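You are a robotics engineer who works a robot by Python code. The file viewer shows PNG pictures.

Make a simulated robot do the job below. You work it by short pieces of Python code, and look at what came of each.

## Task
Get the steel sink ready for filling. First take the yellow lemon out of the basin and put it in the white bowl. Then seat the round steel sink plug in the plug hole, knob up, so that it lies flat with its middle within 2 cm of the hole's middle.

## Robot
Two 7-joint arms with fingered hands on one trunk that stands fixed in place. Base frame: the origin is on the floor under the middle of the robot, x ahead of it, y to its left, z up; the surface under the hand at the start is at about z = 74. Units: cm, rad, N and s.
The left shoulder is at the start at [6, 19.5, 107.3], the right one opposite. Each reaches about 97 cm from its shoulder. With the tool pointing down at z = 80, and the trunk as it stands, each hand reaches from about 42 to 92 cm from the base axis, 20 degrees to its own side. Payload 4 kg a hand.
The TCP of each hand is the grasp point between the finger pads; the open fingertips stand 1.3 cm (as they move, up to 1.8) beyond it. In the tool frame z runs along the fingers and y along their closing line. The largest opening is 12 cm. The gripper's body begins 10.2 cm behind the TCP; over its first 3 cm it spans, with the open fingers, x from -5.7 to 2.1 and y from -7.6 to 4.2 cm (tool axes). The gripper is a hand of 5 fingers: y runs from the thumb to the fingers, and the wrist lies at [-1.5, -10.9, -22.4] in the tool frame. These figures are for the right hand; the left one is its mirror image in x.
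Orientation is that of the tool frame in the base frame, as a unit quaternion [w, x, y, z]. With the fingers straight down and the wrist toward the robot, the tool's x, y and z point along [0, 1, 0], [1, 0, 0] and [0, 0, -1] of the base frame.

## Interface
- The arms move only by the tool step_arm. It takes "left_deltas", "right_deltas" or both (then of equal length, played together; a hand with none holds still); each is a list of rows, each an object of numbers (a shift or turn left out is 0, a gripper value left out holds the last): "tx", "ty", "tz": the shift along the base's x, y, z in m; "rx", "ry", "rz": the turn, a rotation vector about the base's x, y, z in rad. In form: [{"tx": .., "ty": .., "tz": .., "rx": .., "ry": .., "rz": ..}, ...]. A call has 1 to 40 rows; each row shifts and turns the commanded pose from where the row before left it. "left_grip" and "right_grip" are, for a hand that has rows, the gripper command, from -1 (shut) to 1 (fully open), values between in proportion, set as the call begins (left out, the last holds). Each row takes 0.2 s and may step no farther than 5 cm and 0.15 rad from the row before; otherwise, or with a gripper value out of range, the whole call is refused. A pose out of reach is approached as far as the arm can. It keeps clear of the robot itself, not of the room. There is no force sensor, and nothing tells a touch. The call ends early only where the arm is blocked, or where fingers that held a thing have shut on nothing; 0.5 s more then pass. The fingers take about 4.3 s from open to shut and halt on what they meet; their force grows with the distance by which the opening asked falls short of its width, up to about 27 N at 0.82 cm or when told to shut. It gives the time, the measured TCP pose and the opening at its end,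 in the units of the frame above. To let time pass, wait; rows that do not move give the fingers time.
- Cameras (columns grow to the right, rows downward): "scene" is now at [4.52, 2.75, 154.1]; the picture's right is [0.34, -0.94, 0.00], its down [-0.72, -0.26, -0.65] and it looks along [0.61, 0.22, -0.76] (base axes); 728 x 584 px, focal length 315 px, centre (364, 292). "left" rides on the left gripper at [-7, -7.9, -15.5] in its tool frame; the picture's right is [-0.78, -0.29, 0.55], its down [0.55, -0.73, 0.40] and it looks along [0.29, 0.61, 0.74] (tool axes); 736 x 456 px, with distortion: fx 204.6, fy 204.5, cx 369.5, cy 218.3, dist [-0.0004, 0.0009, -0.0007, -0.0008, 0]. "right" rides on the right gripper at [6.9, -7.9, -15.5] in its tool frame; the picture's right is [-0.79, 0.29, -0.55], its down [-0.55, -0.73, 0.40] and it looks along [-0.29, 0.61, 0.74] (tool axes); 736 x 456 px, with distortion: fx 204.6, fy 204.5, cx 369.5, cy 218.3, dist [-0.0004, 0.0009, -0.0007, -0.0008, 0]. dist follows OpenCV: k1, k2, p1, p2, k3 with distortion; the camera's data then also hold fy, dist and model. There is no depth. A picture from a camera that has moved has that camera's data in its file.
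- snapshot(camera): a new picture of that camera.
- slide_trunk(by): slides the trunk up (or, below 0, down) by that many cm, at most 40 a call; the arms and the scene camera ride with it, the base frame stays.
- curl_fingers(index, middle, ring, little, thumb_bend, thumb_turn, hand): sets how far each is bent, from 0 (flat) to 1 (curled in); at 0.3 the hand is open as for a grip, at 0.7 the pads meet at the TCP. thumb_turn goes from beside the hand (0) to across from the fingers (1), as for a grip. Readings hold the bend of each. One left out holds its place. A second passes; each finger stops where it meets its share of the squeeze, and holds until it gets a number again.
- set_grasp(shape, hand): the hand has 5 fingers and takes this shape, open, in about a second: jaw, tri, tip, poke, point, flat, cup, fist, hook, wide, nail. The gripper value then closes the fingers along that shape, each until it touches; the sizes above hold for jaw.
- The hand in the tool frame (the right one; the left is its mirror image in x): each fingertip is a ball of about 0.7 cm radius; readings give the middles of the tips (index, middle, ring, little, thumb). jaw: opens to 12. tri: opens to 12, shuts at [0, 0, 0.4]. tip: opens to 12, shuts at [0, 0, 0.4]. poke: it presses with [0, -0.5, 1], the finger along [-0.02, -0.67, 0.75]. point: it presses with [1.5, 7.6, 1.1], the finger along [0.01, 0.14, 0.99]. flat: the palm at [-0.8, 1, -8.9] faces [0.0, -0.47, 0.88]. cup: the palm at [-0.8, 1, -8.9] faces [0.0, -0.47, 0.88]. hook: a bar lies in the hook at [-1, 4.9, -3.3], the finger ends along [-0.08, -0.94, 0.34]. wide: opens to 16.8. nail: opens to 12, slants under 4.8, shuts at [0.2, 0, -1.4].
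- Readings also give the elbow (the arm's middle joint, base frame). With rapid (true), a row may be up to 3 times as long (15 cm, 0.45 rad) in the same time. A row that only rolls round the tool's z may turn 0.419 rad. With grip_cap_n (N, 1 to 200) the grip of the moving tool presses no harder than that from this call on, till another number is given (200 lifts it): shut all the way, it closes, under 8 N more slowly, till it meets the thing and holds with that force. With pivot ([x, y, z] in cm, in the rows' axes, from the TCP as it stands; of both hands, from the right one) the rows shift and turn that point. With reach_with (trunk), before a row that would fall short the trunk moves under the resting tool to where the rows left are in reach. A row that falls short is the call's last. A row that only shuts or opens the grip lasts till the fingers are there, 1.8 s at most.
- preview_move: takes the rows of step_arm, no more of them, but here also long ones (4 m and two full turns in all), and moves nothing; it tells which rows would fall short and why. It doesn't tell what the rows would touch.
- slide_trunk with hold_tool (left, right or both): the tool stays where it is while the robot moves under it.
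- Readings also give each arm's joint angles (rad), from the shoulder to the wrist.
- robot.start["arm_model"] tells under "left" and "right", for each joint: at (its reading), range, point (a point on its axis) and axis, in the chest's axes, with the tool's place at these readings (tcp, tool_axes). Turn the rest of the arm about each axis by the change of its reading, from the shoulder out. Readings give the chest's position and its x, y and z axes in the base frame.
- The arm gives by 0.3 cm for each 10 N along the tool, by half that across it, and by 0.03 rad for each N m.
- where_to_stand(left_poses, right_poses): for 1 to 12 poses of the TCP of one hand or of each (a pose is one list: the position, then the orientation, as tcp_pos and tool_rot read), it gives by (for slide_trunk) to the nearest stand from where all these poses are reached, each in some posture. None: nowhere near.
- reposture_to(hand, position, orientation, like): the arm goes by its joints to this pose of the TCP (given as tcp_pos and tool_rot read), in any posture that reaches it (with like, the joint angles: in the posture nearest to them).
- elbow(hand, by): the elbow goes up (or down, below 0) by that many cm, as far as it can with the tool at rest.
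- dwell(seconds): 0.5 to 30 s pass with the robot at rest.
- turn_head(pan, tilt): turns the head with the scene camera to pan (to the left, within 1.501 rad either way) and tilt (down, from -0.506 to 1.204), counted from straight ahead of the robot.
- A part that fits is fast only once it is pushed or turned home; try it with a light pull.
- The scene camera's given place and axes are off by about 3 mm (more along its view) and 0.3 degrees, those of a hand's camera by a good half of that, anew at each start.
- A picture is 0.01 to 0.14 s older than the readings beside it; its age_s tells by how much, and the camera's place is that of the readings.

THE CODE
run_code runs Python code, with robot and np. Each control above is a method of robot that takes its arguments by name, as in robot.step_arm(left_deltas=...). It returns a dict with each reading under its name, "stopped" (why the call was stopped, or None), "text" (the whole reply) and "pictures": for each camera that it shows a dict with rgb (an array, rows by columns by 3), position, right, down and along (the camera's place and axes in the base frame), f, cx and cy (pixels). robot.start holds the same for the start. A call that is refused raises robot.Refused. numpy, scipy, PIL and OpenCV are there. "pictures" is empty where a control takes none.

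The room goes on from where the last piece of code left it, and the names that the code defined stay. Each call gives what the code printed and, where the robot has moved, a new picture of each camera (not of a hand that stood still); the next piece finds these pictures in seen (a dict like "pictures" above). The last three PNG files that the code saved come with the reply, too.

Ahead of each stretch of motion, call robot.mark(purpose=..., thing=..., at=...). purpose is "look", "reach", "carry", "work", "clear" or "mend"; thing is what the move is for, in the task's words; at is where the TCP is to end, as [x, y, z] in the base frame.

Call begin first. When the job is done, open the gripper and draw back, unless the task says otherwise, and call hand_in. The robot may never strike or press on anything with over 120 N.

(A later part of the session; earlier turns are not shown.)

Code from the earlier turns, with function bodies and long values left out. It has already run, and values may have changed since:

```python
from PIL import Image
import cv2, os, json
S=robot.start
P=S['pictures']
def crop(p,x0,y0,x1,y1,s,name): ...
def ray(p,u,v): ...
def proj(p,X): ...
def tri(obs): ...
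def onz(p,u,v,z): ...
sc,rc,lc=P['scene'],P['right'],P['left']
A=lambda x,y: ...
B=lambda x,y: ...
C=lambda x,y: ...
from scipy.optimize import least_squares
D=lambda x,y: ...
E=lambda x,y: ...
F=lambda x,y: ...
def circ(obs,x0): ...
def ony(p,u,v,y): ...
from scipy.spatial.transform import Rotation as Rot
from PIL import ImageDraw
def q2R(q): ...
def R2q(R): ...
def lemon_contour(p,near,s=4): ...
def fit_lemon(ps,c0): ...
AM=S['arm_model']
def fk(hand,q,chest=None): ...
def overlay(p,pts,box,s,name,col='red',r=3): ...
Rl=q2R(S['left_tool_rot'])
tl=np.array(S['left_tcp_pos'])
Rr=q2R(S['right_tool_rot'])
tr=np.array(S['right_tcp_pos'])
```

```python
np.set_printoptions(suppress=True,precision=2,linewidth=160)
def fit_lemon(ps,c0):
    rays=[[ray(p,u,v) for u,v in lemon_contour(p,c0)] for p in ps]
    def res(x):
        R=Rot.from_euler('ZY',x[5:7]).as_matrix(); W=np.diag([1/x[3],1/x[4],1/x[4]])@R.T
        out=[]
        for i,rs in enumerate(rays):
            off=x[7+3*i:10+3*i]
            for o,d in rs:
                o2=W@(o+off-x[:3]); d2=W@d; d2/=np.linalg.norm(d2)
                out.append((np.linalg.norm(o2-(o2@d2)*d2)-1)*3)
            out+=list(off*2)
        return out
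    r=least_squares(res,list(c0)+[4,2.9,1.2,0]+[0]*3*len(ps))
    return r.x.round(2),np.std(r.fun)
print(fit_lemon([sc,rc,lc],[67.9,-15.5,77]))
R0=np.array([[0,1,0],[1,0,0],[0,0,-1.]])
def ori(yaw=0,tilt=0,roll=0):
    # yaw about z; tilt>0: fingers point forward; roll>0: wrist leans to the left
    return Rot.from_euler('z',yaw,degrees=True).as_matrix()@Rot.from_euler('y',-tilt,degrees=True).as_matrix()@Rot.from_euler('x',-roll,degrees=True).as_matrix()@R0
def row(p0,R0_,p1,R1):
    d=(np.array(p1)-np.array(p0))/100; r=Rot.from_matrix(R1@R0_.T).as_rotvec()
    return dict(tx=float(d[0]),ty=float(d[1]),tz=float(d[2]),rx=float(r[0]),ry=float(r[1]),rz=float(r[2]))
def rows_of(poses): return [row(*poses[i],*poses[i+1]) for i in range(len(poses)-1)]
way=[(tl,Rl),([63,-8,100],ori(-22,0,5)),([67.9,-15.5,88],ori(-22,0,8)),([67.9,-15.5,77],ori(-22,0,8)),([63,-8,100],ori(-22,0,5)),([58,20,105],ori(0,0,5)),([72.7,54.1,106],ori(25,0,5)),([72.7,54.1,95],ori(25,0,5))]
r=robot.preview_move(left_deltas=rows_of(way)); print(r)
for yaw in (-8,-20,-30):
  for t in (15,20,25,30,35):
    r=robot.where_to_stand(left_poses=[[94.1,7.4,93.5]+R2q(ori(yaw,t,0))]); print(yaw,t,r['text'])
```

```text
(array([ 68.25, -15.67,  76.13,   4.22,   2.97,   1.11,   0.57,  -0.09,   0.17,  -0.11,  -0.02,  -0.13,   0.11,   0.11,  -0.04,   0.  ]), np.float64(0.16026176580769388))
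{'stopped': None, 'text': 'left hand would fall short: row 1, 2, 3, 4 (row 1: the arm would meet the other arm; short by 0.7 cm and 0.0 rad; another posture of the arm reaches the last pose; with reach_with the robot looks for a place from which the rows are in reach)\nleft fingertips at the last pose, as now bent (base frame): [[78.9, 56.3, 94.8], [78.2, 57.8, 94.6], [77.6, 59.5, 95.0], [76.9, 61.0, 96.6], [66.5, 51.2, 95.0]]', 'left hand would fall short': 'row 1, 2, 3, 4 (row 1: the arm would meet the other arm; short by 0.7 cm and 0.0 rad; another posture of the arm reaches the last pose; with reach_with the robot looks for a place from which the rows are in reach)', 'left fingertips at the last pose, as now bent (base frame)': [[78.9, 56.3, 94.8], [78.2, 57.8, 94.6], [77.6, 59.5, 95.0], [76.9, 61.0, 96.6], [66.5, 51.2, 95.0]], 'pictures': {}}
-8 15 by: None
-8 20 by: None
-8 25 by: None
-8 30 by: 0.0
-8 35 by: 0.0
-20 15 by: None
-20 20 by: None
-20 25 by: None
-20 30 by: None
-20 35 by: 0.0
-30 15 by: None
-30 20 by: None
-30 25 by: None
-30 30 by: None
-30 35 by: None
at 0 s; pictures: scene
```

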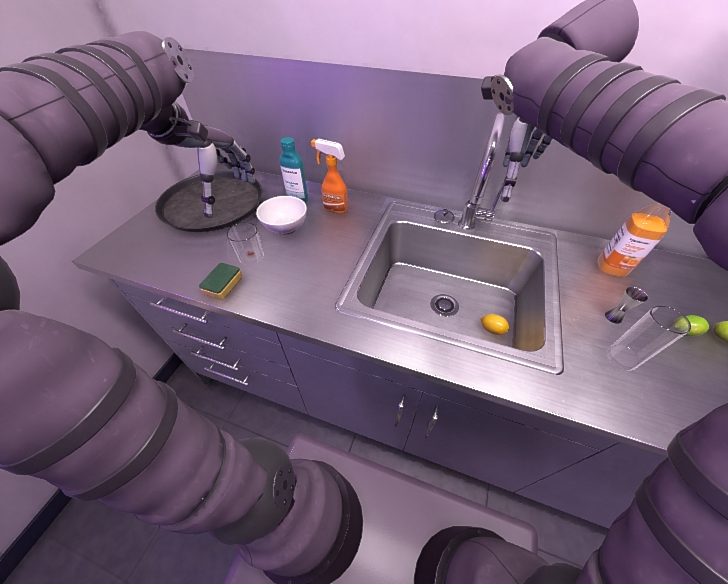

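```python
def showc(p,c,box,s):
    x0,y0,x1,y1=box
    im=Image.fromarray(p['rgb'][y0:y1,x0:x1]).resize(((x1-x0)*s,(y1-y0)*s),Image.BICUBIC); d=ImageDraw.Draw(im)
    for u,v in c:
        x=(u+.5-x0)*s;y=(v+.5-y0)*s; d.ellipse([x-1,y-1,x+1,y+1],fill='blue')
    return im
W=Image.new('RGB',(1200,1100))
L0=[67.9,-15.5,77]
W.paste(showc(sc,lemon_contour(sc,L0),(470,300,520,350),10),(0,0))
W.paste(showc(rc,lemon_contour(rc,L0),(287,289,337,339),10),(520,0))
W.paste(showc(lc,lemon_contour(lc,L0),(640,55,736,115),10),(0,500))
W.save('a.png')
lo,hi=np.array(AM['left']['range']).T
def ik(hand,p,R,q0,chest=None,wel=0,elz=None):
    def res(q):
        t,Rt,pts=fk(hand,q,chest)
        o=list(t-p)+list(30*Rot.from_matrix(Rt@R.T).as_rotvec())+list(0.05*(q-q0))
        if elz is not None: o.append(0.1*(pts[3][2]-elz))
        return o
    r=least_squares(res,np.clip(q0,lo+1e-3,hi-1e-3),bounds=(lo,hi)); return r.x,np.linalg.norm(r.fun[:6])
q=np.array(S['left_joint angles'])
from scipy.spatial.transform import Slerp
for (p0,Ra),(p1,Rb) in zip(way[:-1],way[1:]):
    sl=Slerp([0,1],Rot.from_matrix([Ra,Rb]))
    for s in np.linspace(0,1,8)[1:]:
        q,e=ik('left',np.array(p0)*(1-s)+np.array(p1)*s,sl(s).as_matrix(),q)
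    t,R,pts=fk('left',q); print(p1,q,round(e,2),'elbow',pts[3],'wrist',pts[5])
```

```text
[63, -8, 100] [-0.33  0.61  0.25  1.8  -1.09  0.46  0.98] 0.0 elbow [ 27.54  20.79 135.4 ] wrist [ 54.22  -0.74 122.16]
[67.9, -15.5, 88] [-0.43  0.97  0.09  1.56 -1.25  0.29  1.19] 0.0 elbow [ 34.25  12.88 127.6 ] wrist [ 59.56  -7.17 109.95]
[67.9, -15.5, 77] [-0.3   1.17  0.07  1.53 -2.    0.21  1.83] 0.0 elbow [ 38.23  13.49 120.64] wrist [59.56 -7.17 98.95]
[63, -8, 100] [-0.26  0.62  0.33  1.81 -1.15  0.49  1.02] 0.0 elbow [ 28.12  21.83 134.87] wrist [ 54.22  -0.74 122.16]
[58, 20, 105] [ 0.03  0.11  0.22  2.11 -0.89  0.44  0.82] 0.0 elbow [ 13.59  30.82 140.02] wrist [ 47.14  23.44 127.16]
[72.7, 54.1, 106] [ 0.45  0.65  0.27  0.98 -0.6   0.81  0.31] 0.0 elbow [ 28.17  37.42 128.32] wrist [ 61.4   52.63 128.16]
[72.7, 54.1, 95] [ 0.47  0.7   0.17  1.18 -0.64  0.54  0.39] 0.0 elbow [ 29.08  38.31 126.49] wrist [ 61.4   52.63 117.16]
at 0 s; pictures: a.png
```

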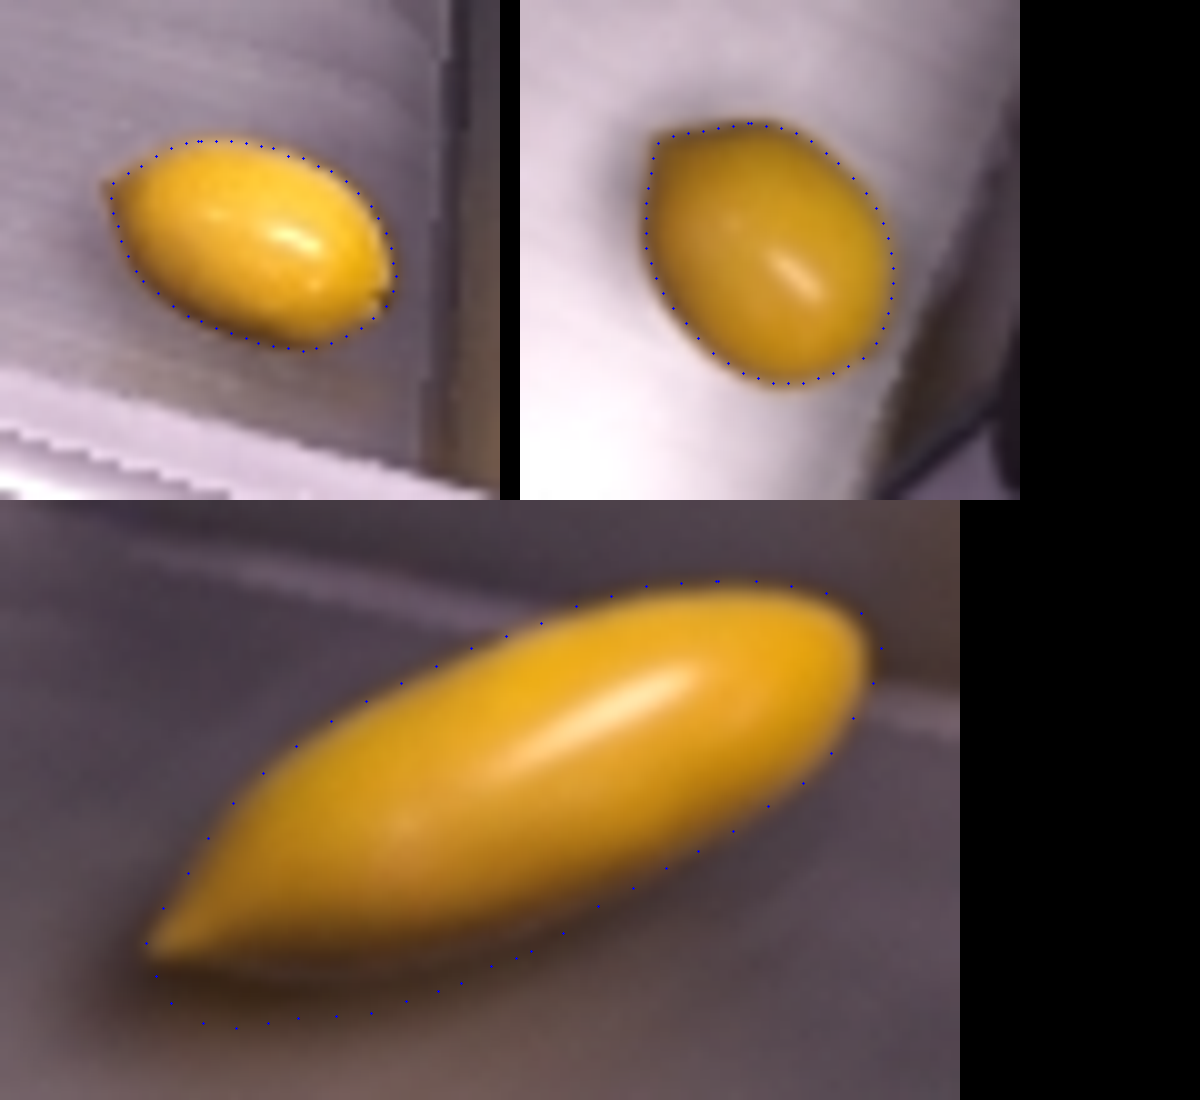

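```python
from scipy.interpolate import PchipInterpolator, CubicSpline
def path(way,step=3.5,rstep=0.09,n=None,ease=(True,True)):
    ps=np.array([w[0] for w in way],float); Ra=way[0][1]
    rv=np.array([Rot.from_matrix(w[1]@Ra.T).as_rotvec() for w in way])
    seg=np.maximum(np.linalg.norm(np.diff(ps,axis=0),axis=1)/step,np.linalg.norm(np.diff(rv,axis=0),axis=1)/rstep)+1e-6
    t=np.r_[0,np.cumsum(seg)]; f=PchipInterpolator(t,np.c_[ps,rv])
    tt=np.linspace(0,t[-1],600); X=f(tt)
    L=np.r_[0,np.cumsum(np.maximum(np.linalg.norm(np.diff(X[:,:3],axis=0),axis=1)/step,np.linalg.norm(np.diff(X[:,3:],axis=0),axis=1)/rstep)+1e-9)]
    if n is None: n=int(np.ceil(L[-1]+1.2*sum(ease)))
    w=np.ones(n)
    for i in range(n):
        if ease[0]: w[i]=min(w[i],(i+1)/3.3)
        if ease[1]: w[i]=min(w[i],(n-i)/3.3)
    s=np.r_[0,np.cumsum(w)]/w.sum()*L[-1]
    Y=f(np.interp(s,L,tt))
    return [(y[:3],Rot.from_rotvec(y[3:]).as_matrix()@Ra) for y in Y]
def segd(X,a,b):
    a=np.array(a,float);b=np.array(b,float); t=np.clip(((X-a)@(b-a))/((b-a)@(b-a)),0,1); return np.linalg.norm(X-a-t[:,None]*(b-a),axis=1)
tapc=[[93.7,-.1,91],[93.7,-.1,116]]+[[83.5+10.2*np.cos(a),-.1,116+10.2*np.sin(a)] for a in np.linspace(0,np.pi,10)[1:]]+[[73.3,-.1,111]]
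def cyl(X,x,y,r,top):
    dr=np.hypot(X[:,0]-x,X[:,1]-y)-r; dz=X[:,2]-top
    return np.where((dr>0)&(dz>0),np.hypot(dr,dz),np.maximum(dr,dz))
def env(X):
    o={}
    o['tap']=np.minimum(np.min([segd(X,a,b) for a,b in zip(tapc[:-1],tapc[1:])],0)-1.4,cyl(X,93.7,-.1,2.5,99.5))
    o['wall']=100.6-X[:,0]
    qx=np.abs(X[:,0]-69.4)-(18.6-5); qy=np.abs(X[:,1]+.2)-(23.1-5)
    ins=-(np.hypot(np.maximum(qx,0),np.maximum(qy,0))+np.minimum(np.maximum(qx,qy),0)-5)
    dz=X[:,2]-91.2
    o['sink']=np.where(dz>0,np.hypot(np.maximum(ins,0),dz),ins+dz*0.08)
    o['glass']=cyl(X,57.1,56.9,4,100); o['spray']=cyl(X,87.3,43.5,5,114.5); o['teal']=cyl(X,89,58.2,4,111.5)
    o['tall']=cyl(X,56.7,-39.9,3.5,105.6); o['oj']=cyl(X,86,-42,5,120)
    return o
def handpts(hand,gap=12):
    sg=1 if hand=='left' else -1; g=gap/2+.7; C_=[]
    for x in (-.6,1.1,2.8,4.5):
        C_+=[('fing',[x,3,-9.5],[x,min(6.8,g+3),-5],1),('fing',[x,min(6.8,g+3),-5],[x,g+1,-1.5],1),('tip',[x,g+.5,-.5],[x,g,.5],.7)]
    C_+=[('palm',[1.5,-6.7,-16.8],[1.5,0,-11],4.2),('wrist',[1.5,-10.9,-22.4],[1.5,-7.5,-17.9],5.2),('thumb',[0,-4,-11],[0,-g,-.5],1.2),('cam',[-7.2,-8.4,-16.1],[-7.3,-8.6,-16.4],2.6)]
    N=[];X=[];r=[]
    for n,a,b,rr in C_:
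        for s in np.linspace(0,1,5): N.append(n);X.append((np.array(a)*(1-s)+np.array(b)*s)*[sg,1,1]);r.append(rr)
    return N,np.array(X),np.array(r)
def clear(hand,poses,q,gap=12,chest=None,verbose=False,thr=6):
    N,X,r=handpts(hand,gap); best={}; q=np.array(q)
    for i,(p,R) in enumerate(poses):
        q,e=ik(hand,np.array(p),R,q,chest); t,_,pts=fk(hand,q,chest)
        fa=np.array([pts[5]*(1-s)+pts[4]*s for s in np.linspace(0.15,1.4,10)])
        Y=np.r_[X@R.T+p,fa]; rr=np.r_[r,[6]*10]; NN=N+['forearm']*10
        for k,d in env(Y).items():
            d=d-rr
            for nm in set(NN):
                dm=min(d[j] for j in range(len(NN)) if NN[j]==nm)
                if dm<thr and ((k,nm) not in best or dm<best[k,nm][0]): best[k,nm]=(round(float(dm),1),i)
        if verbose: print(i,np.array(p),q,round(e,2),pts[3])
    return best,q
wl=[(tl,Rl),([54,22,108],ori(-9,0,3)),([62,-3,97],ori(-19,0,7)),([67.6,-13.8,87],ori(-23,0,8))]
pl=path(wl,step=3.8)
wr=[(tr,Rr),([57,-18,122.6],Rr),([46,-44,121],Rr)]
pr=path(wr,n=len(pl)-7); pr+= [pr[-1]]*6
print(len(pl)); print(clear('left',pl,S['left_joint angles'])); print(clear('right',pr,S['right_joint angles']))
print(clear('left',path([wl[-1],([68,-15.6,76.8],ori(-23,0,8))]),[-0.43,0.97,0.09,1.56,-1.25,0.29,1.19],gap=9))
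print(robot.preview_move(left_deltas=rows_of(pl),right_deltas=rows_of(pr))['text'])
print(max(np.linalg.norm(b[0]-a[0]) for a,b in zip(pr[:-1],pr[1:])))
```

```text
23
({('tap', 'palm'): (5.1, 17), ('sink', 'fing'): (4.9, 22), ('sink', 'tip'): (5.2, 22)}, array([-0.32,  0.96,  0.16,  1.62, -1.44,  0.29,  1.28]))
({('tap', 'fing'): (1.9, 0), ('tap', 'tip'): (2.1, 0)}, array([-0.19, -0.25, -0.3 ,  1.74, -0.34,  0.96, -0.14]))
({('sink', 'fing'): (2.9, 6), ('sink', 'tip'): (3.2, 6), ('sink', 'cam'): (4.4, 6), ('sink', 'palm'): (6.0, 6), ('sink', 'forearm'): (6.0, 6)}, array([-0.28,  1.18,  0.1 ,  1.52, -1.98,  0.21,  1.77]))
every row is in reach
left fingertips at the last pose, as now bent (base frame): [[73.4, -17.0, 86.8], [74.1, -15.5, 86.5], [74.8, -13.9, 86.8], [75.6, -12.4, 88.4], [61.3, -11.2, 87.0]]
right fingertips at the last pose, as now bent (base frame): [[52.6, -43.5, 120.7], [52.6, -45.2, 120.7], [52.7, -46.9, 121.2], [52.8, -48.4, 123.0], [39.2, -44.1, 121.0]]
3.286231812633476
at 0 s; pictures: scene
```

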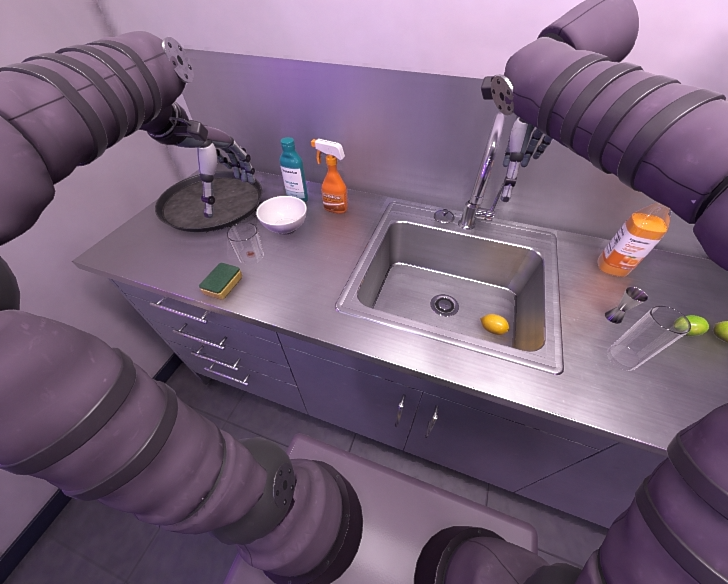

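```python
robot.mark(purpose="reach",thing="yellow lemon",at=[68,-15.6,76.8])
r=robot.step_arm(left_deltas=rows_of(pl),right_deltas=rows_of(pr),left_grip=0.45)
print(r['text']); cmd=pl[-1]; cmdR=pr[-1]; P1=r['pictures']; print(P1.keys())
```

```text
time_s: 5.8
left_tcp_pos: [67.52, -13.86, 87.18]
left_tool_rot: [0.038, 0.832, 0.55, -0.059]
left_finger_gap: 8.55
left_shape: jaw
left_bend: [0.41, 0.41, 0.41, 0.41, 0.42, 0.99]
left_fingertips: [[-0.67, 5.05, 0.46], [1.09, 5.08, 0.47], [2.78, 5.26, 0.01], [4.12, 5.41, -1.49], [0.02, -5.22, 0.44]]
left_joint angles: [-0.278, 0.953, 0.223, 1.639, -1.497, 0.318, 1.312]
left_elbow: [35.22, 16.95, 126.74]
right_tcp_pos: [46.08, -44.01, 121.11]
right_tool_rot: [0.0, 0.707, 0.707, -0.001]
right_finger_gap: 11.99
right_shape: jaw
right_bend: [0.3, 0.3, 0.3, 0.3, 0.3, 0.97]
right_fingertips: [[0.6, 6.69, 0.52], [-1.13, 6.69, 0.52], [-2.81, 6.79, 0.02], [-4.28, 6.94, -1.76], [-0.01, -6.77, 0.22]]
right_joint angles: [-0.15, -0.251, -0.26, 1.74, -0.321, 0.963, -0.154]
right_elbow: [1.12, -33.19, 139.94]
left joints allow a turn about the tool's z of: [1.571, -1.745]
right joints allow a turn about the tool's z of: [2.269, -1.396]
trunk travel left (down, up): [-49.5, 9.5]
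chest position: [0.21, -0.1, 107.35]
chest axes: [[1.0, 0.0, -0.0017], [0.0, 1.0, 0.0011], [0.0017, -0.0011, 1.0]]
head pan, tilt: [0.344, 0.864]
dict_keys([])
at 6 s; pictures: scene, right, left
```

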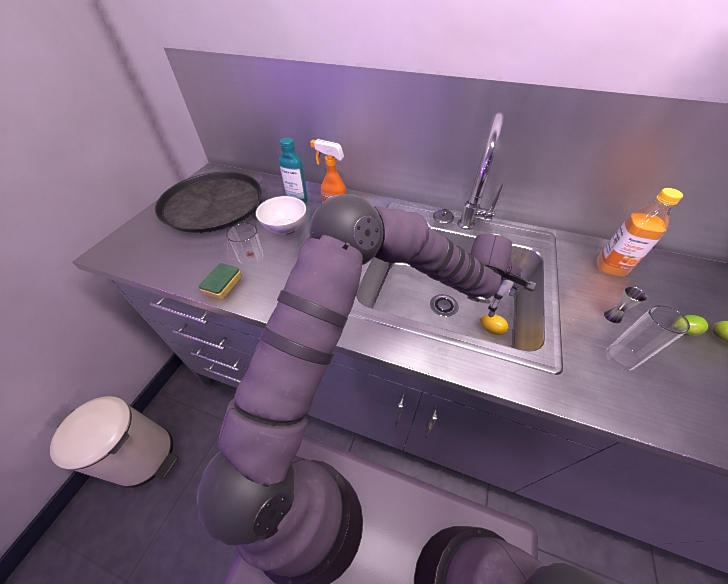

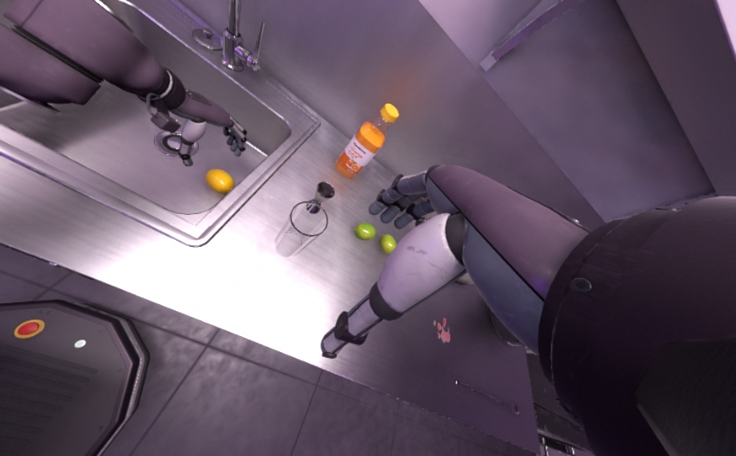

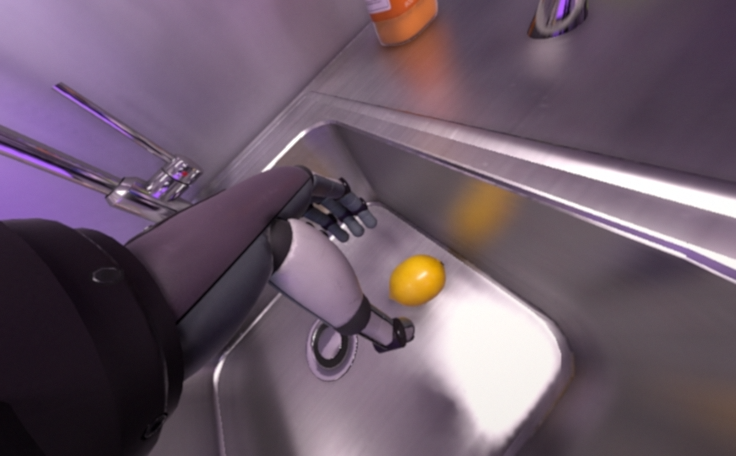

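```python
P1=dict(seen)
print(fit_lemon([sc,rc,P1['left'],P1['right']],L0))
print(fit_lemon([rc,P1['left'],P1['right']],L0))
W=Image.new('RGB',(1300,800))
W.paste(showc(P1['left'],lemon_contour(P1['left'],L0),(378,240,458,320),10),(0,0))
W.paste(showc(P1['right'],lemon_contour(P1['right'],L0),(195,155,245,205),10),(800,0))
W.save('a.png')
crop(P1['left'],295,305,375,390,10,'b.png')
crop(P1['right'],180,10,270,80,12,'c.png')
print(tri([(sc,507.5,329.3),(P1['left'],442.5,263)]))
```

```text
(array([ 67.92, -15.41,  76.92,   3.97,   2.82,   1.19,   0.27,   0.09,   0.27,  -0.01,  -0.17,  -0.11,   0.03,   0.21,  -0.14,   0.05,  -0.13,  -0.03,  -0.07]), np.float64(0.09884304506456279))
(array([ 67.97, -15.28,  76.87,   3.94,   2.83,   1.19,   0.28,  -0.13,  -0.01,   0.  ,   0.24,  -0.04,   0.04,  -0.11,   0.05,  -0.04]), np.float64(0.08755300800914595))
(array([ 66.06, -18.98,  78.15]), [0.09, 0.09])
at 6 s; pictures: a.png, b.png, c.png
```

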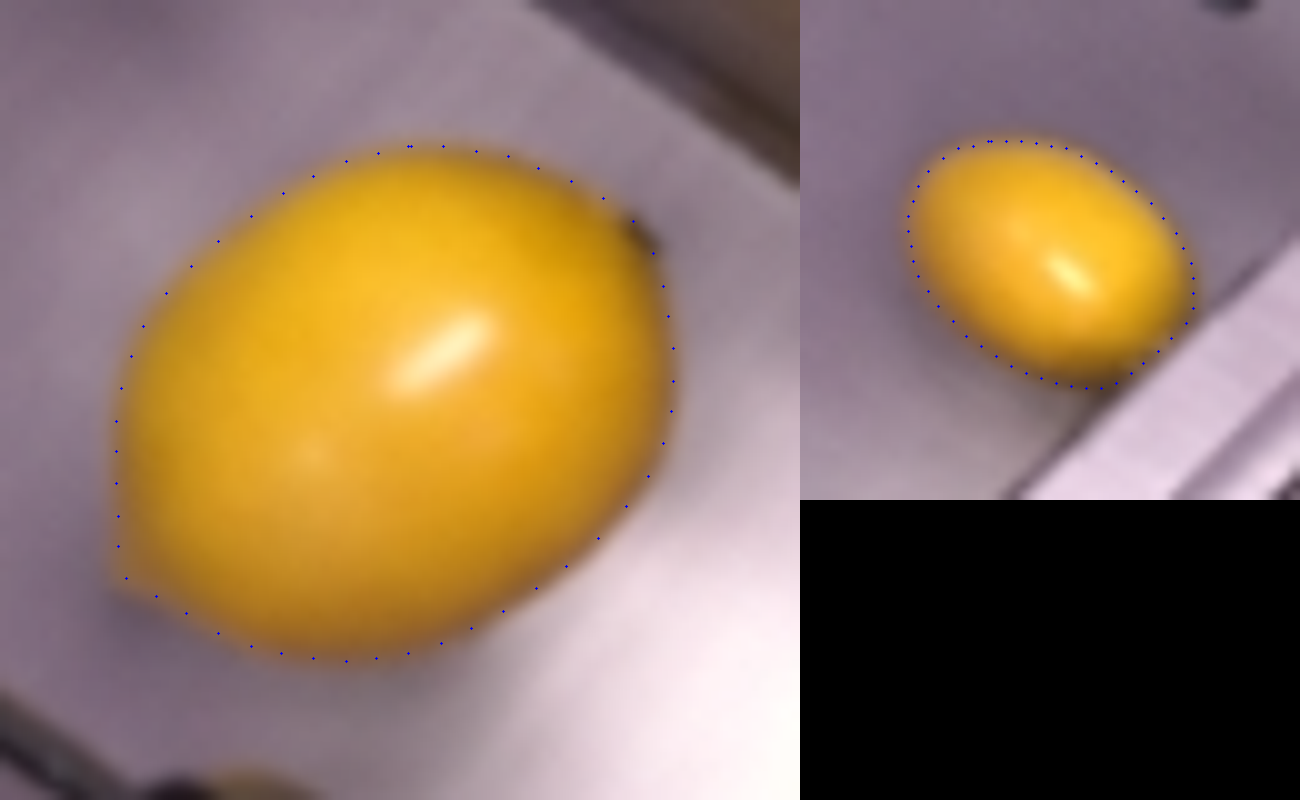

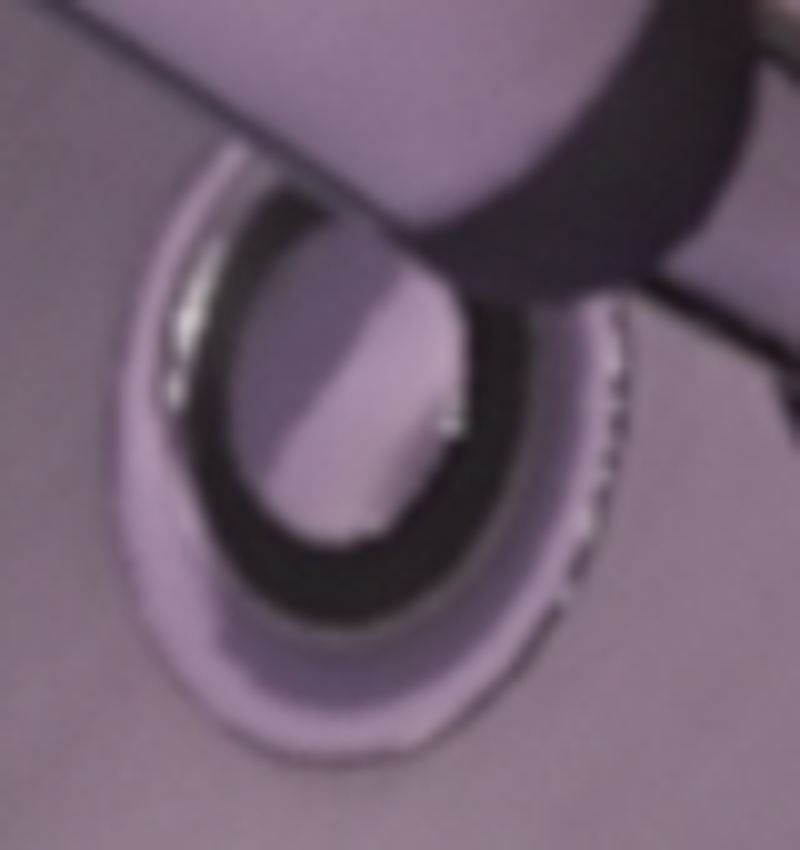

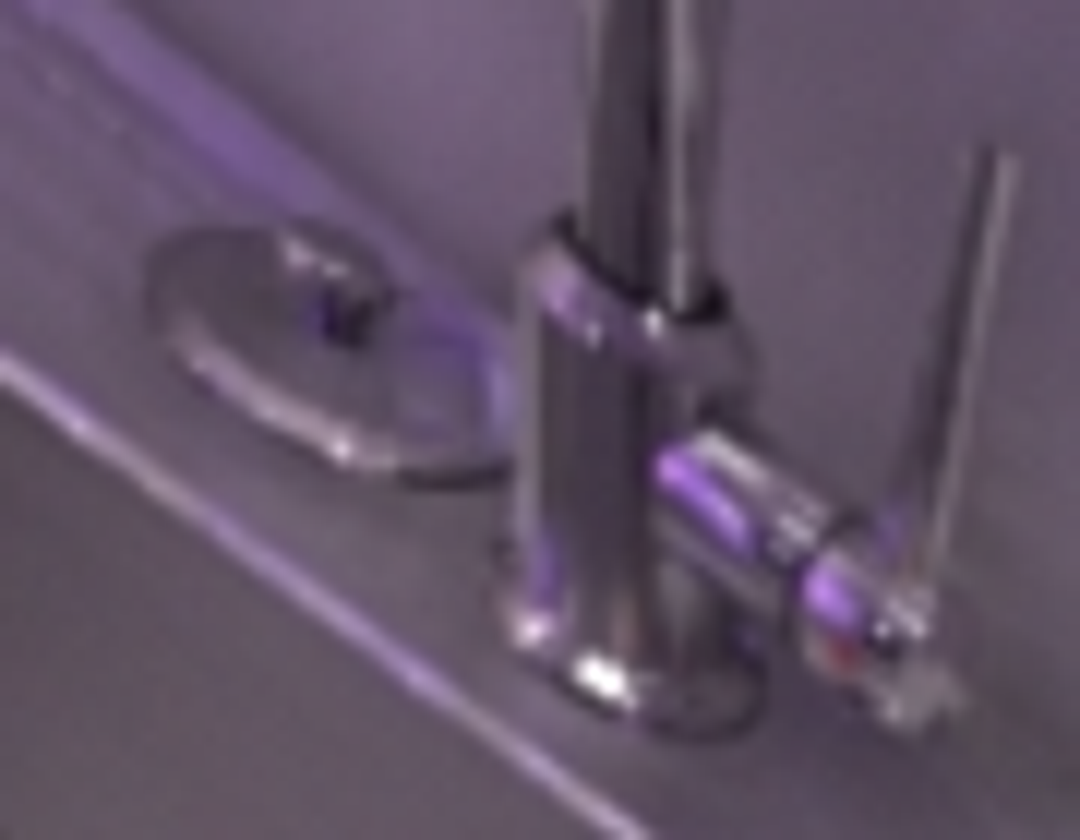

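```python
def go(wps,grip=None,cap=None,extra=0,**kw):
    global cmd,last
    pl=path([cmd]+[(np.array(p,float),R) for p,R in wps],**kw)
    a=dict(left_deltas=rows_of(pl)+[{'tx':0}]*extra)
    if grip is not None: a['left_grip']=grip
    if cap is not None: a['grip_cap_n']=cap
    last=robot.step_arm(**a); cmd=pl[-1]; rep(last); return last
def rep(r):
    print('stopped',r['stopped'],'|',*[f"{k}={r[k]}" for k in r if k.startswith('left') or k in('time_s','chest position')],sep='\n  ')
go([([67.8,-15.55,76.75],ori(-23,0,10))],step=2.2)
if not last['stopped']:
    last=robot.step_arm(left_deltas=[{'tx':0}],left_grip=-1,grip_cap_n=14); rep(last)
```

```text
stopped
  None
  |
  time_s=7.8
  left_tcp_pos=[67.68, -15.48, 76.89]
  left_tool_rot=[0.048, 0.832, 0.549, -0.07]
  left_finger_gap=8.55
  left_shape=jaw
  left_bend=[0.41, 0.41, 0.41, 0.41, 0.42, 0.99]
  left_fingertips=[[-0.67, 5.05, 0.46], [1.09, 5.08, 0.47], [2.78, 5.26, 0.01], [4.12, 5.41, -1.49], [0.02, -5.22, 0.44]]
  left_joint angles=[-0.182, 1.173, 0.22, 1.55, -2.021, 0.267, 1.74]
  left_elbow=[39.18, 16.73, 119.27]
  left joints allow a turn about the tool's z of=[1.396, -1.571]
  chest position=[0.23, -0.1, 107.35]
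stopped
  None
  |
  time_s=10.1
  left_tcp_pos=[67.67, -15.51, 76.86]
  left_tool_rot=[0.049, 0.831, 0.549, -0.071]
  left_finger_gap=4.63
  left_shape=jaw
  left_bend=[0.54, 0.55, 0.58, 0.59, 0.55, 1.0]
  left_fingertips=[[-0.56, 3.11, 0.45], [1.1, 2.92, 0.48], [2.81, 2.61, -0.07], [4.19, 2.62, -1.54], [-0.02, -3.31, 0.38]]
  left_joint angles=[-0.18, 1.175, 0.222, 1.55, -2.026, 0.267, 1.742]
  left_elbow=[39.18, 16.73, 119.27]
  left joints allow a turn about the tool's z of=[1.396, -1.571]
  chest position=[0.23, -0.11, 107.35]
at 10 s; pictures: scene, left
```

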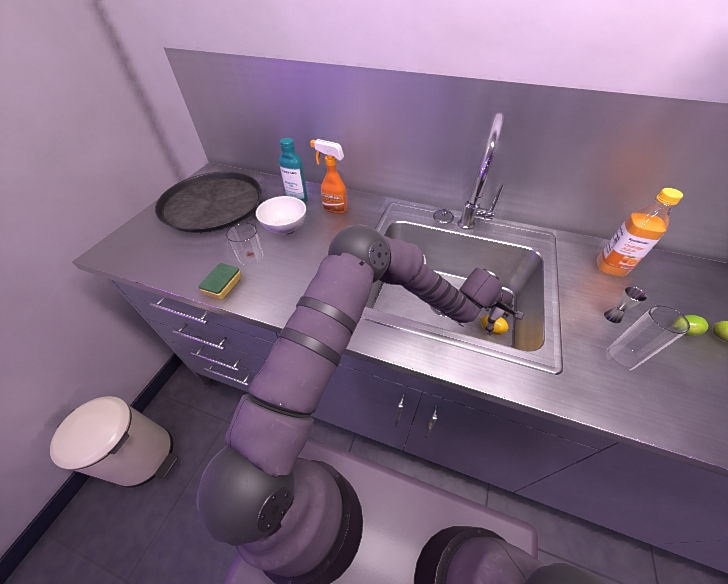

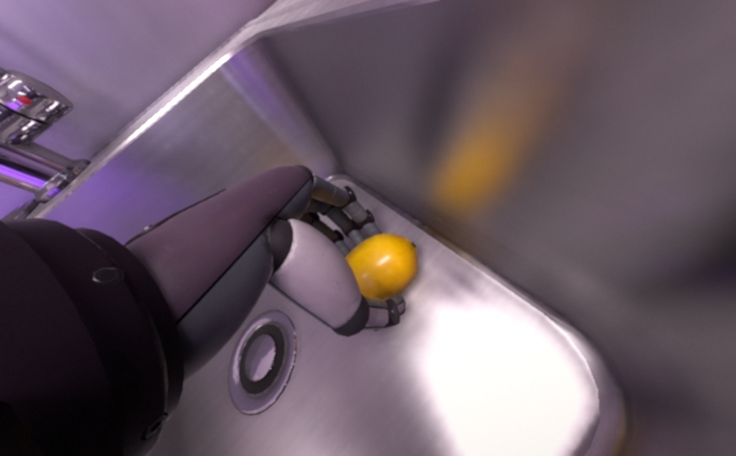

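```python
P2=dict(seen)
w=[([66.8,-13,87],ori(-21,0,9)),([62.5,-1,98],ori(-13,0,8)),([63.5,22,104],ori(4,0,6)),([70,46,106.5],ori(21,0,5)),([72.5,53.8,104.5],ori(25,0,5))]
pl=path([cmd]+w,step=3.8)
print(len(pl),clear('left',pl,last['left_joint angles'],gap=5.5))
t=robot.preview_move(left_deltas=rows_of(pl))['text'];print(t)
if t.startswith('every row'):
    robot.mark(purpose="carry",thing="yellow lemon",at=[72.6,54,94.7])
    go(w,step=3.8)
```

```text
26 ({('sink', 'cam'): (5.0, 0), ('sink', 'forearm'): (5.8, 0), ('sink', 'fing'): (3.7, 0), ('sink', 'tip'): (3.9, 0), ('tap', 'palm'): (4.8, 8), ('tap', 'fing'): (5.5, 10), ('teal', 'fing'): (5.7, 25)}, array([ 0.53,  0.64,  0.38,  1.06, -0.72,  0.77,  0.39]))
every row is in reach
left fingertips at the last pose, as now bent (base frame): [[75.5, 54.6, 104.3], [74.6, 56.0, 104.1], [73.5, 57.4, 104.5], [73.0, 58.9, 105.8], [69.4, 52.4, 104.3]]
stopped
  None
  |
  time_s=16.2
  left_tcp_pos=[72.52, 53.93, 104.63]
  left_tool_rot=[0.037, 0.538, 0.842, -0.022]
  left_finger_gap=4.59
  left_shape=jaw
  left_bend=[0.54, 0.55, 0.58, 0.59, 0.55, 1.0]
  left_fingertips=[[-0.59, 2.93, 0.5], [1.1, 2.92, 0.48], [2.81, 2.61, -0.07], [4.19, 2.62, -1.54], [-0.02, -3.31, 0.38]]
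  left_joint angles=[0.476, 0.627, 0.284, 1.059, -0.634, 0.756, 0.34]
  left_elbow=[27.3, 37.92, 128.64]
  left joints allow a turn about the tool's z of=[0.698, -1.047]
  chest position=[0.19, 0.06, 107.31]
at 16 s; pictures: scene, left
```

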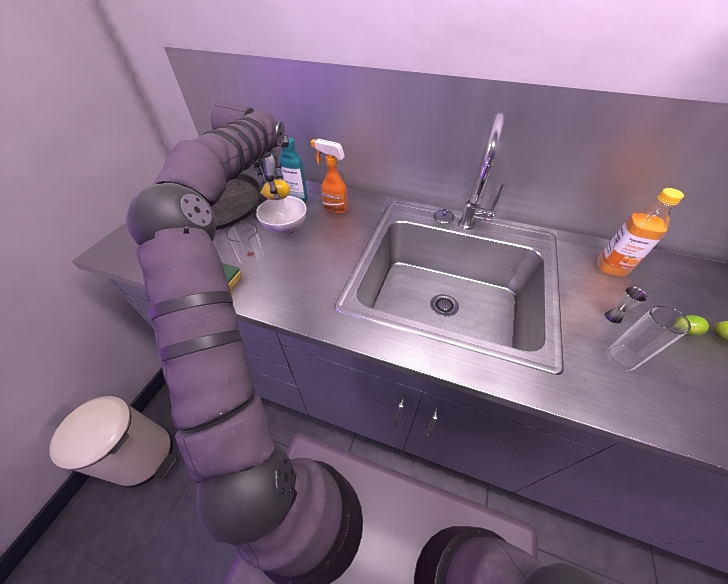

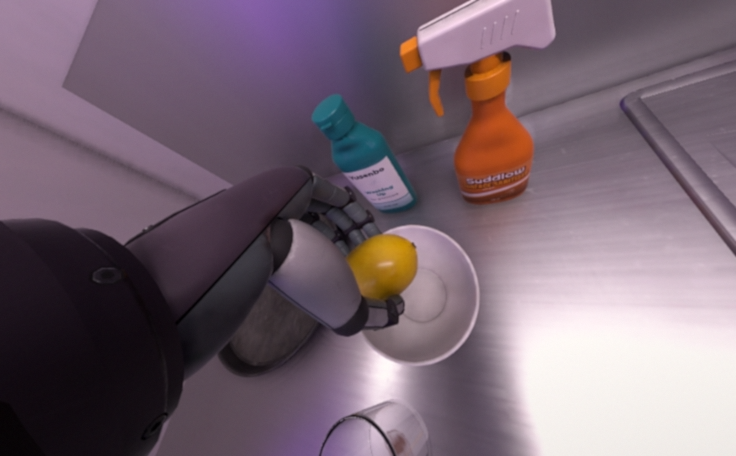

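```python
P3=dict(seen)
def ring(c,r,n=40): return [[c[0]+r*np.cos(a),c[1]+r*np.sin(a),c[2]] for a in np.linspace(0,2*np.pi,n,endpoint=False)]
pts=ring([72.7,54.1,97.17],7.7)+ring([72.7,54.1,91.8],3.3,16)
overlay(P3['left'],pts,(335,210,495,380),6,'a.png',r=2)
overlay(P3['scene'],pts,(245,170,320,245),12,'b.png',r=2)
overlay(lc,pts,(340,175,410,250),12,'c.png',r=2)
```

```text
at 16 s; pictures: a.png, b.png, c.png
```

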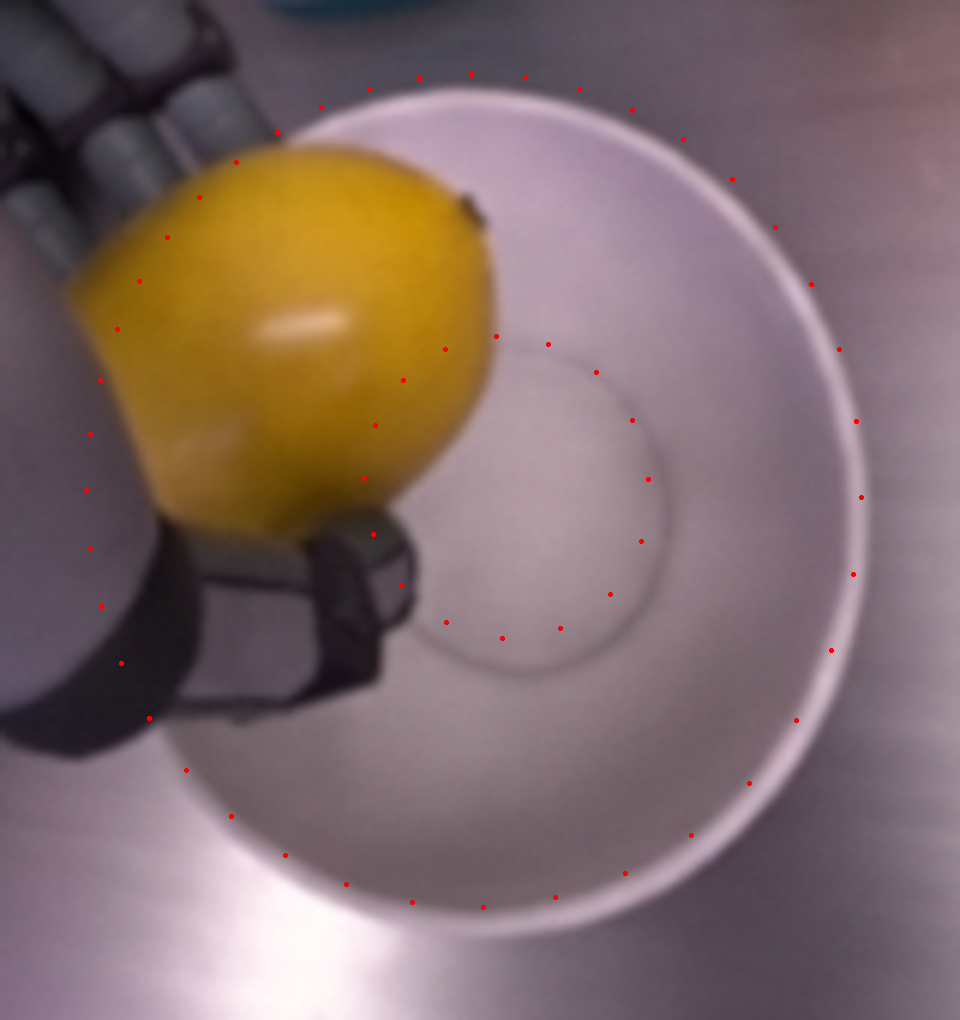

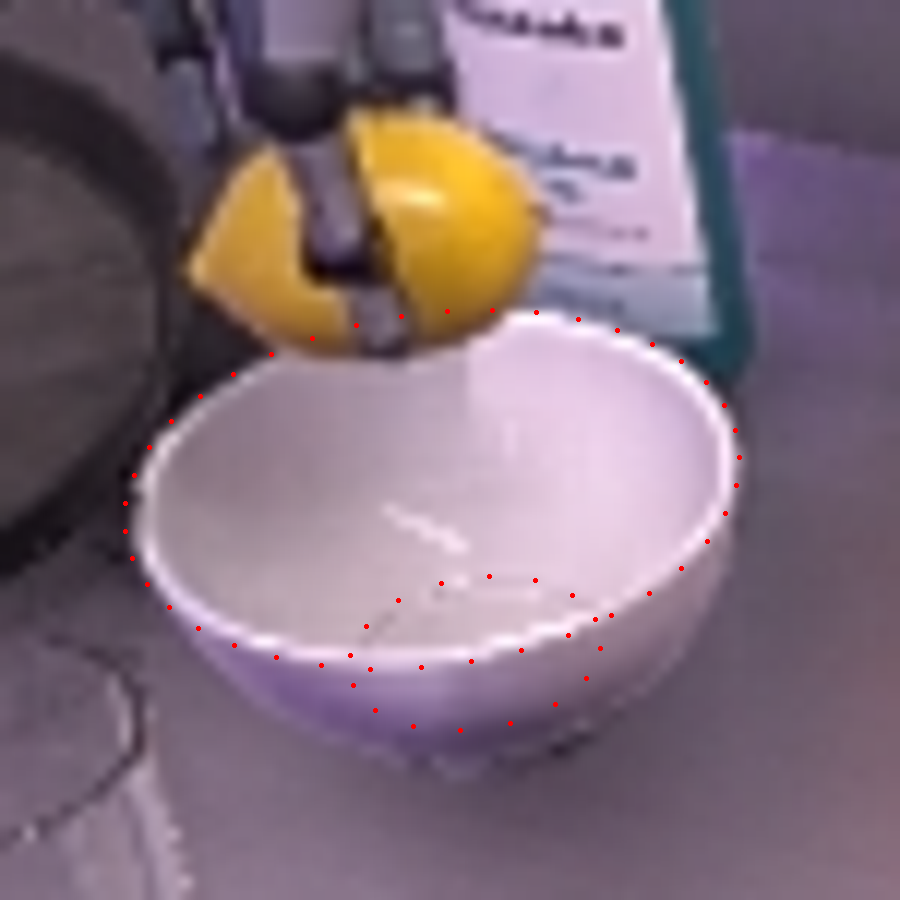

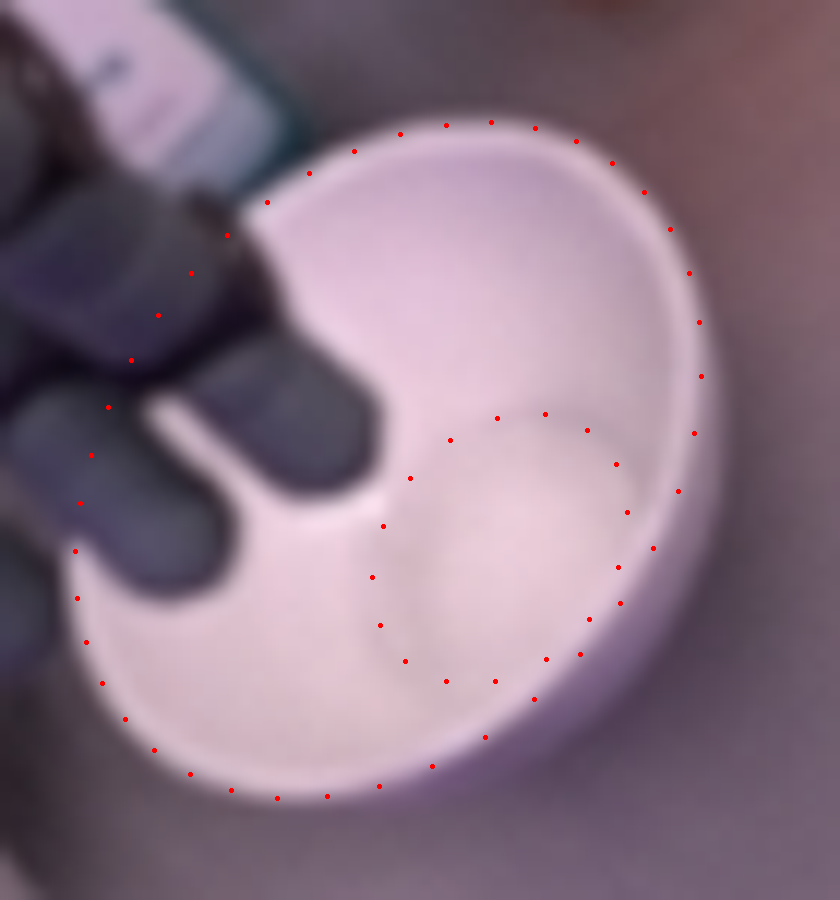

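```python
Q3=last['left_joint angles']
robot.mark(purpose="carry",thing="yellow lemon",at=[72.2,53.5,94.35])
go([([72.2,53.5,94.35],ori(25,0,2))],step=2.0)
if not last['stopped']:
    robot.mark(purpose="clear",thing="yellow lemon",at=[71.8,53.0,102])
    last=robot.step_arm(left_deltas=[{'tx':0}],left_grip=0.14); rep(last)
    go([([71.8,53.0,102],ori(25,0,2))],step=2.2)
```

```text
stopped
  None
  |
  time_s=18.4
  left_tcp_pos=[71.97, 53.37, 94.64]
  left_tool_rot=[0.016, 0.538, 0.843, -0.008]
  left_finger_gap=4.61
  left_shape=jaw
  left_bend=[0.54, 0.55, 0.57, 0.59, 0.55, 1.0]
  left_fingertips=[[-0.59, 2.93, 0.5], [1.02, 2.91, 0.45], [2.66, 2.66, 0.03], [4.19, 2.62, -1.54], [-0.02, -3.31, 0.38]]
  left_joint angles=[0.454, 0.665, 0.148, 1.278, -0.761, 0.506, 0.504]
  left_elbow=[28.26, 37.7, 127.97]
  left joints allow a turn about the tool's z of=[0.873, -1.396]
  chest position=[0.18, 0.05, 107.29]
stopped
  None
  |
  time_s=20.9
  left_tcp_pos=[71.95, 53.48, 94.55]
  left_tool_rot=[0.015, 0.538, 0.843, -0.009]
  left_finger_gap=6.55
  left_shape=jaw
  left_bend=[0.5, 0.48, 0.48, 0.47, 0.48, 1.0]
  left_fingertips=[[-0.65, 3.67, 0.51], [1.1, 4.01, 0.45], [2.87, 4.06, -0.02], [4.19, 4.45, -1.48], [-0.04, -3.72, 0.4]]
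  left_joint angles=[0.454, 0.667, 0.147, 1.279, -0.761, 0.504, 0.503]
  left_elbow=[28.29, 38.04, 127.27]
  left joints allow a turn about the tool's z of=[0.873, -1.396]
  chest position=[0.17, 0.03, 107.28]
stopped
  None
  |
  time_s=22.7
  left_tcp_pos=[71.82, 53.05, 102.11]
  left_tool_rot=[0.015, 0.538, 0.843, -0.009]
  left_finger_gap=6.96
  left_shape=jaw
  left_bend=[0.48, 0.47, 0.48, 0.47, 0.46, 1.0]
  left_fingertips=[[-0.58, 4.09, 0.37], [1.1, 4.14, 0.39], [2.77, 4.23, 0.04], [4.19, 4.45, -1.48], [0.01, -4.2, 0.27]]
  left_joint angles=[0.44, 0.597, 0.213, 1.196, -0.703, 0.67, 0.428]
  left_elbow=[26.92, 36.97, 129.78]
  left joints allow a turn about the tool's z of=[0.873, -1.222]
  chest position=[0.18, 0.05, 107.28]
at 23 s; pictures: scene, left
```

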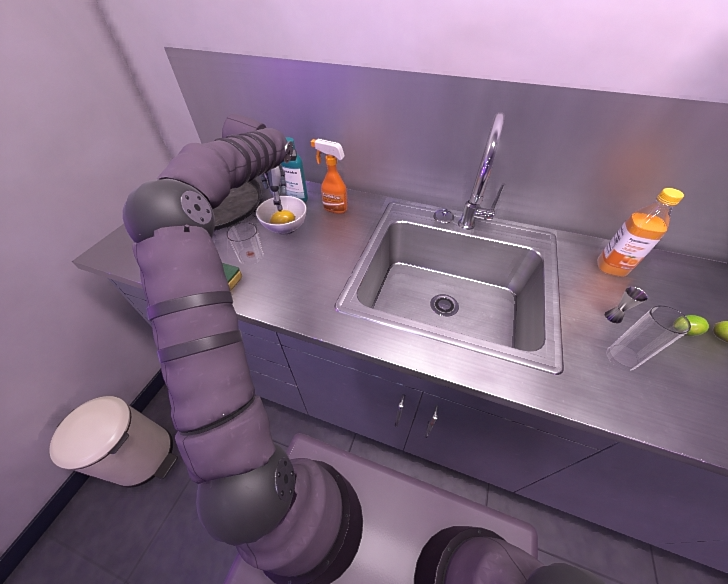

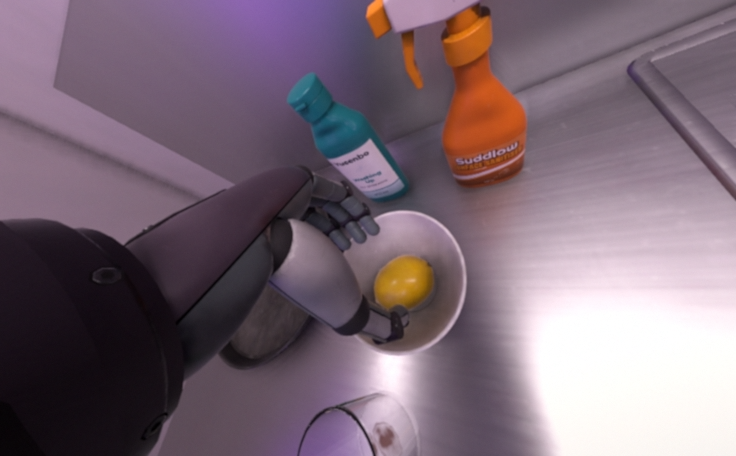

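```python
P4=dict(seen); Q4=last['left_joint angles']
Q1=[-0.278, 0.953, 0.223, 1.639, -1.497, 0.318, 1.312]; Q2=[-0.18, 1.175, 0.222, 1.55, -2.026, 0.267, 1.742]
def fk2(hand,q,chest=None):
    m=AM[hand]; T=np.eye(4); pts=[];axs=[]
    for i in range(7):
        a=np.array(m['axis'][i]);a/=np.linalg.norm(a); p=np.array(m['point'][i])
        pts.append(T[:3,:3]@p+T[:3,3]); axs.append(T[:3,:3]@a)
        R=Rot.from_rotvec(a*(q[i]-m['at'][i])).as_matrix(); Ti=np.eye(4);Ti[:3,:3]=R;Ti[:3,3]=p-R@p; T=T@Ti
    cp=np.array([0.35,0.05,107.2]) if chest is None else np.array(chest); cR=np.array(S['chest axes']).T
    return np.array(pts)@cR.T+cp,np.array(axs)@cR.T
def skel(hand,q):
    pts,ax=fk2(hand,q); w=pts[5]
    o=[w+ax[5]*s for s in range(-10,11,2)]+[w+ax[6]*s for s in range(-10,11,2)]
    d=pts[4]-w; d/=np.linalg.norm(d)
    return o+[w+d*s for s in range(0,37,4)]
overlay(P1['scene'],skel('left',Q1),(300,170,560,350),5,'a.png')
overlay(P1['right'],skel('left',Q1),(0,0,260,180),5,'b.png')
overlay(P3['scene'],skel('left',Q3),(120,90,320,260),6,'c.png')
for hand,q,p,uv in [('left',S['left_joint angles'],sc,(179.7,59.5)),('right',S['right_joint angles'],sc,(501.5,95.7)),('left',Q3,P3['scene'],(282,129))]:
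    pts,ax=fk2(hand,q); o,d=ray(p,*uv); s=np.linalg.lstsq(np.c_[ax[5],-d],o-pts[5],rcond=None); print(s[0],s[1])
```

```text
[-10.37  52.33] [0.02]
[ 9.97 46.56] [0.]
[-10.75  75.81] [0.49]
at 23 s; pictures: a.png, b.png, c.png
```

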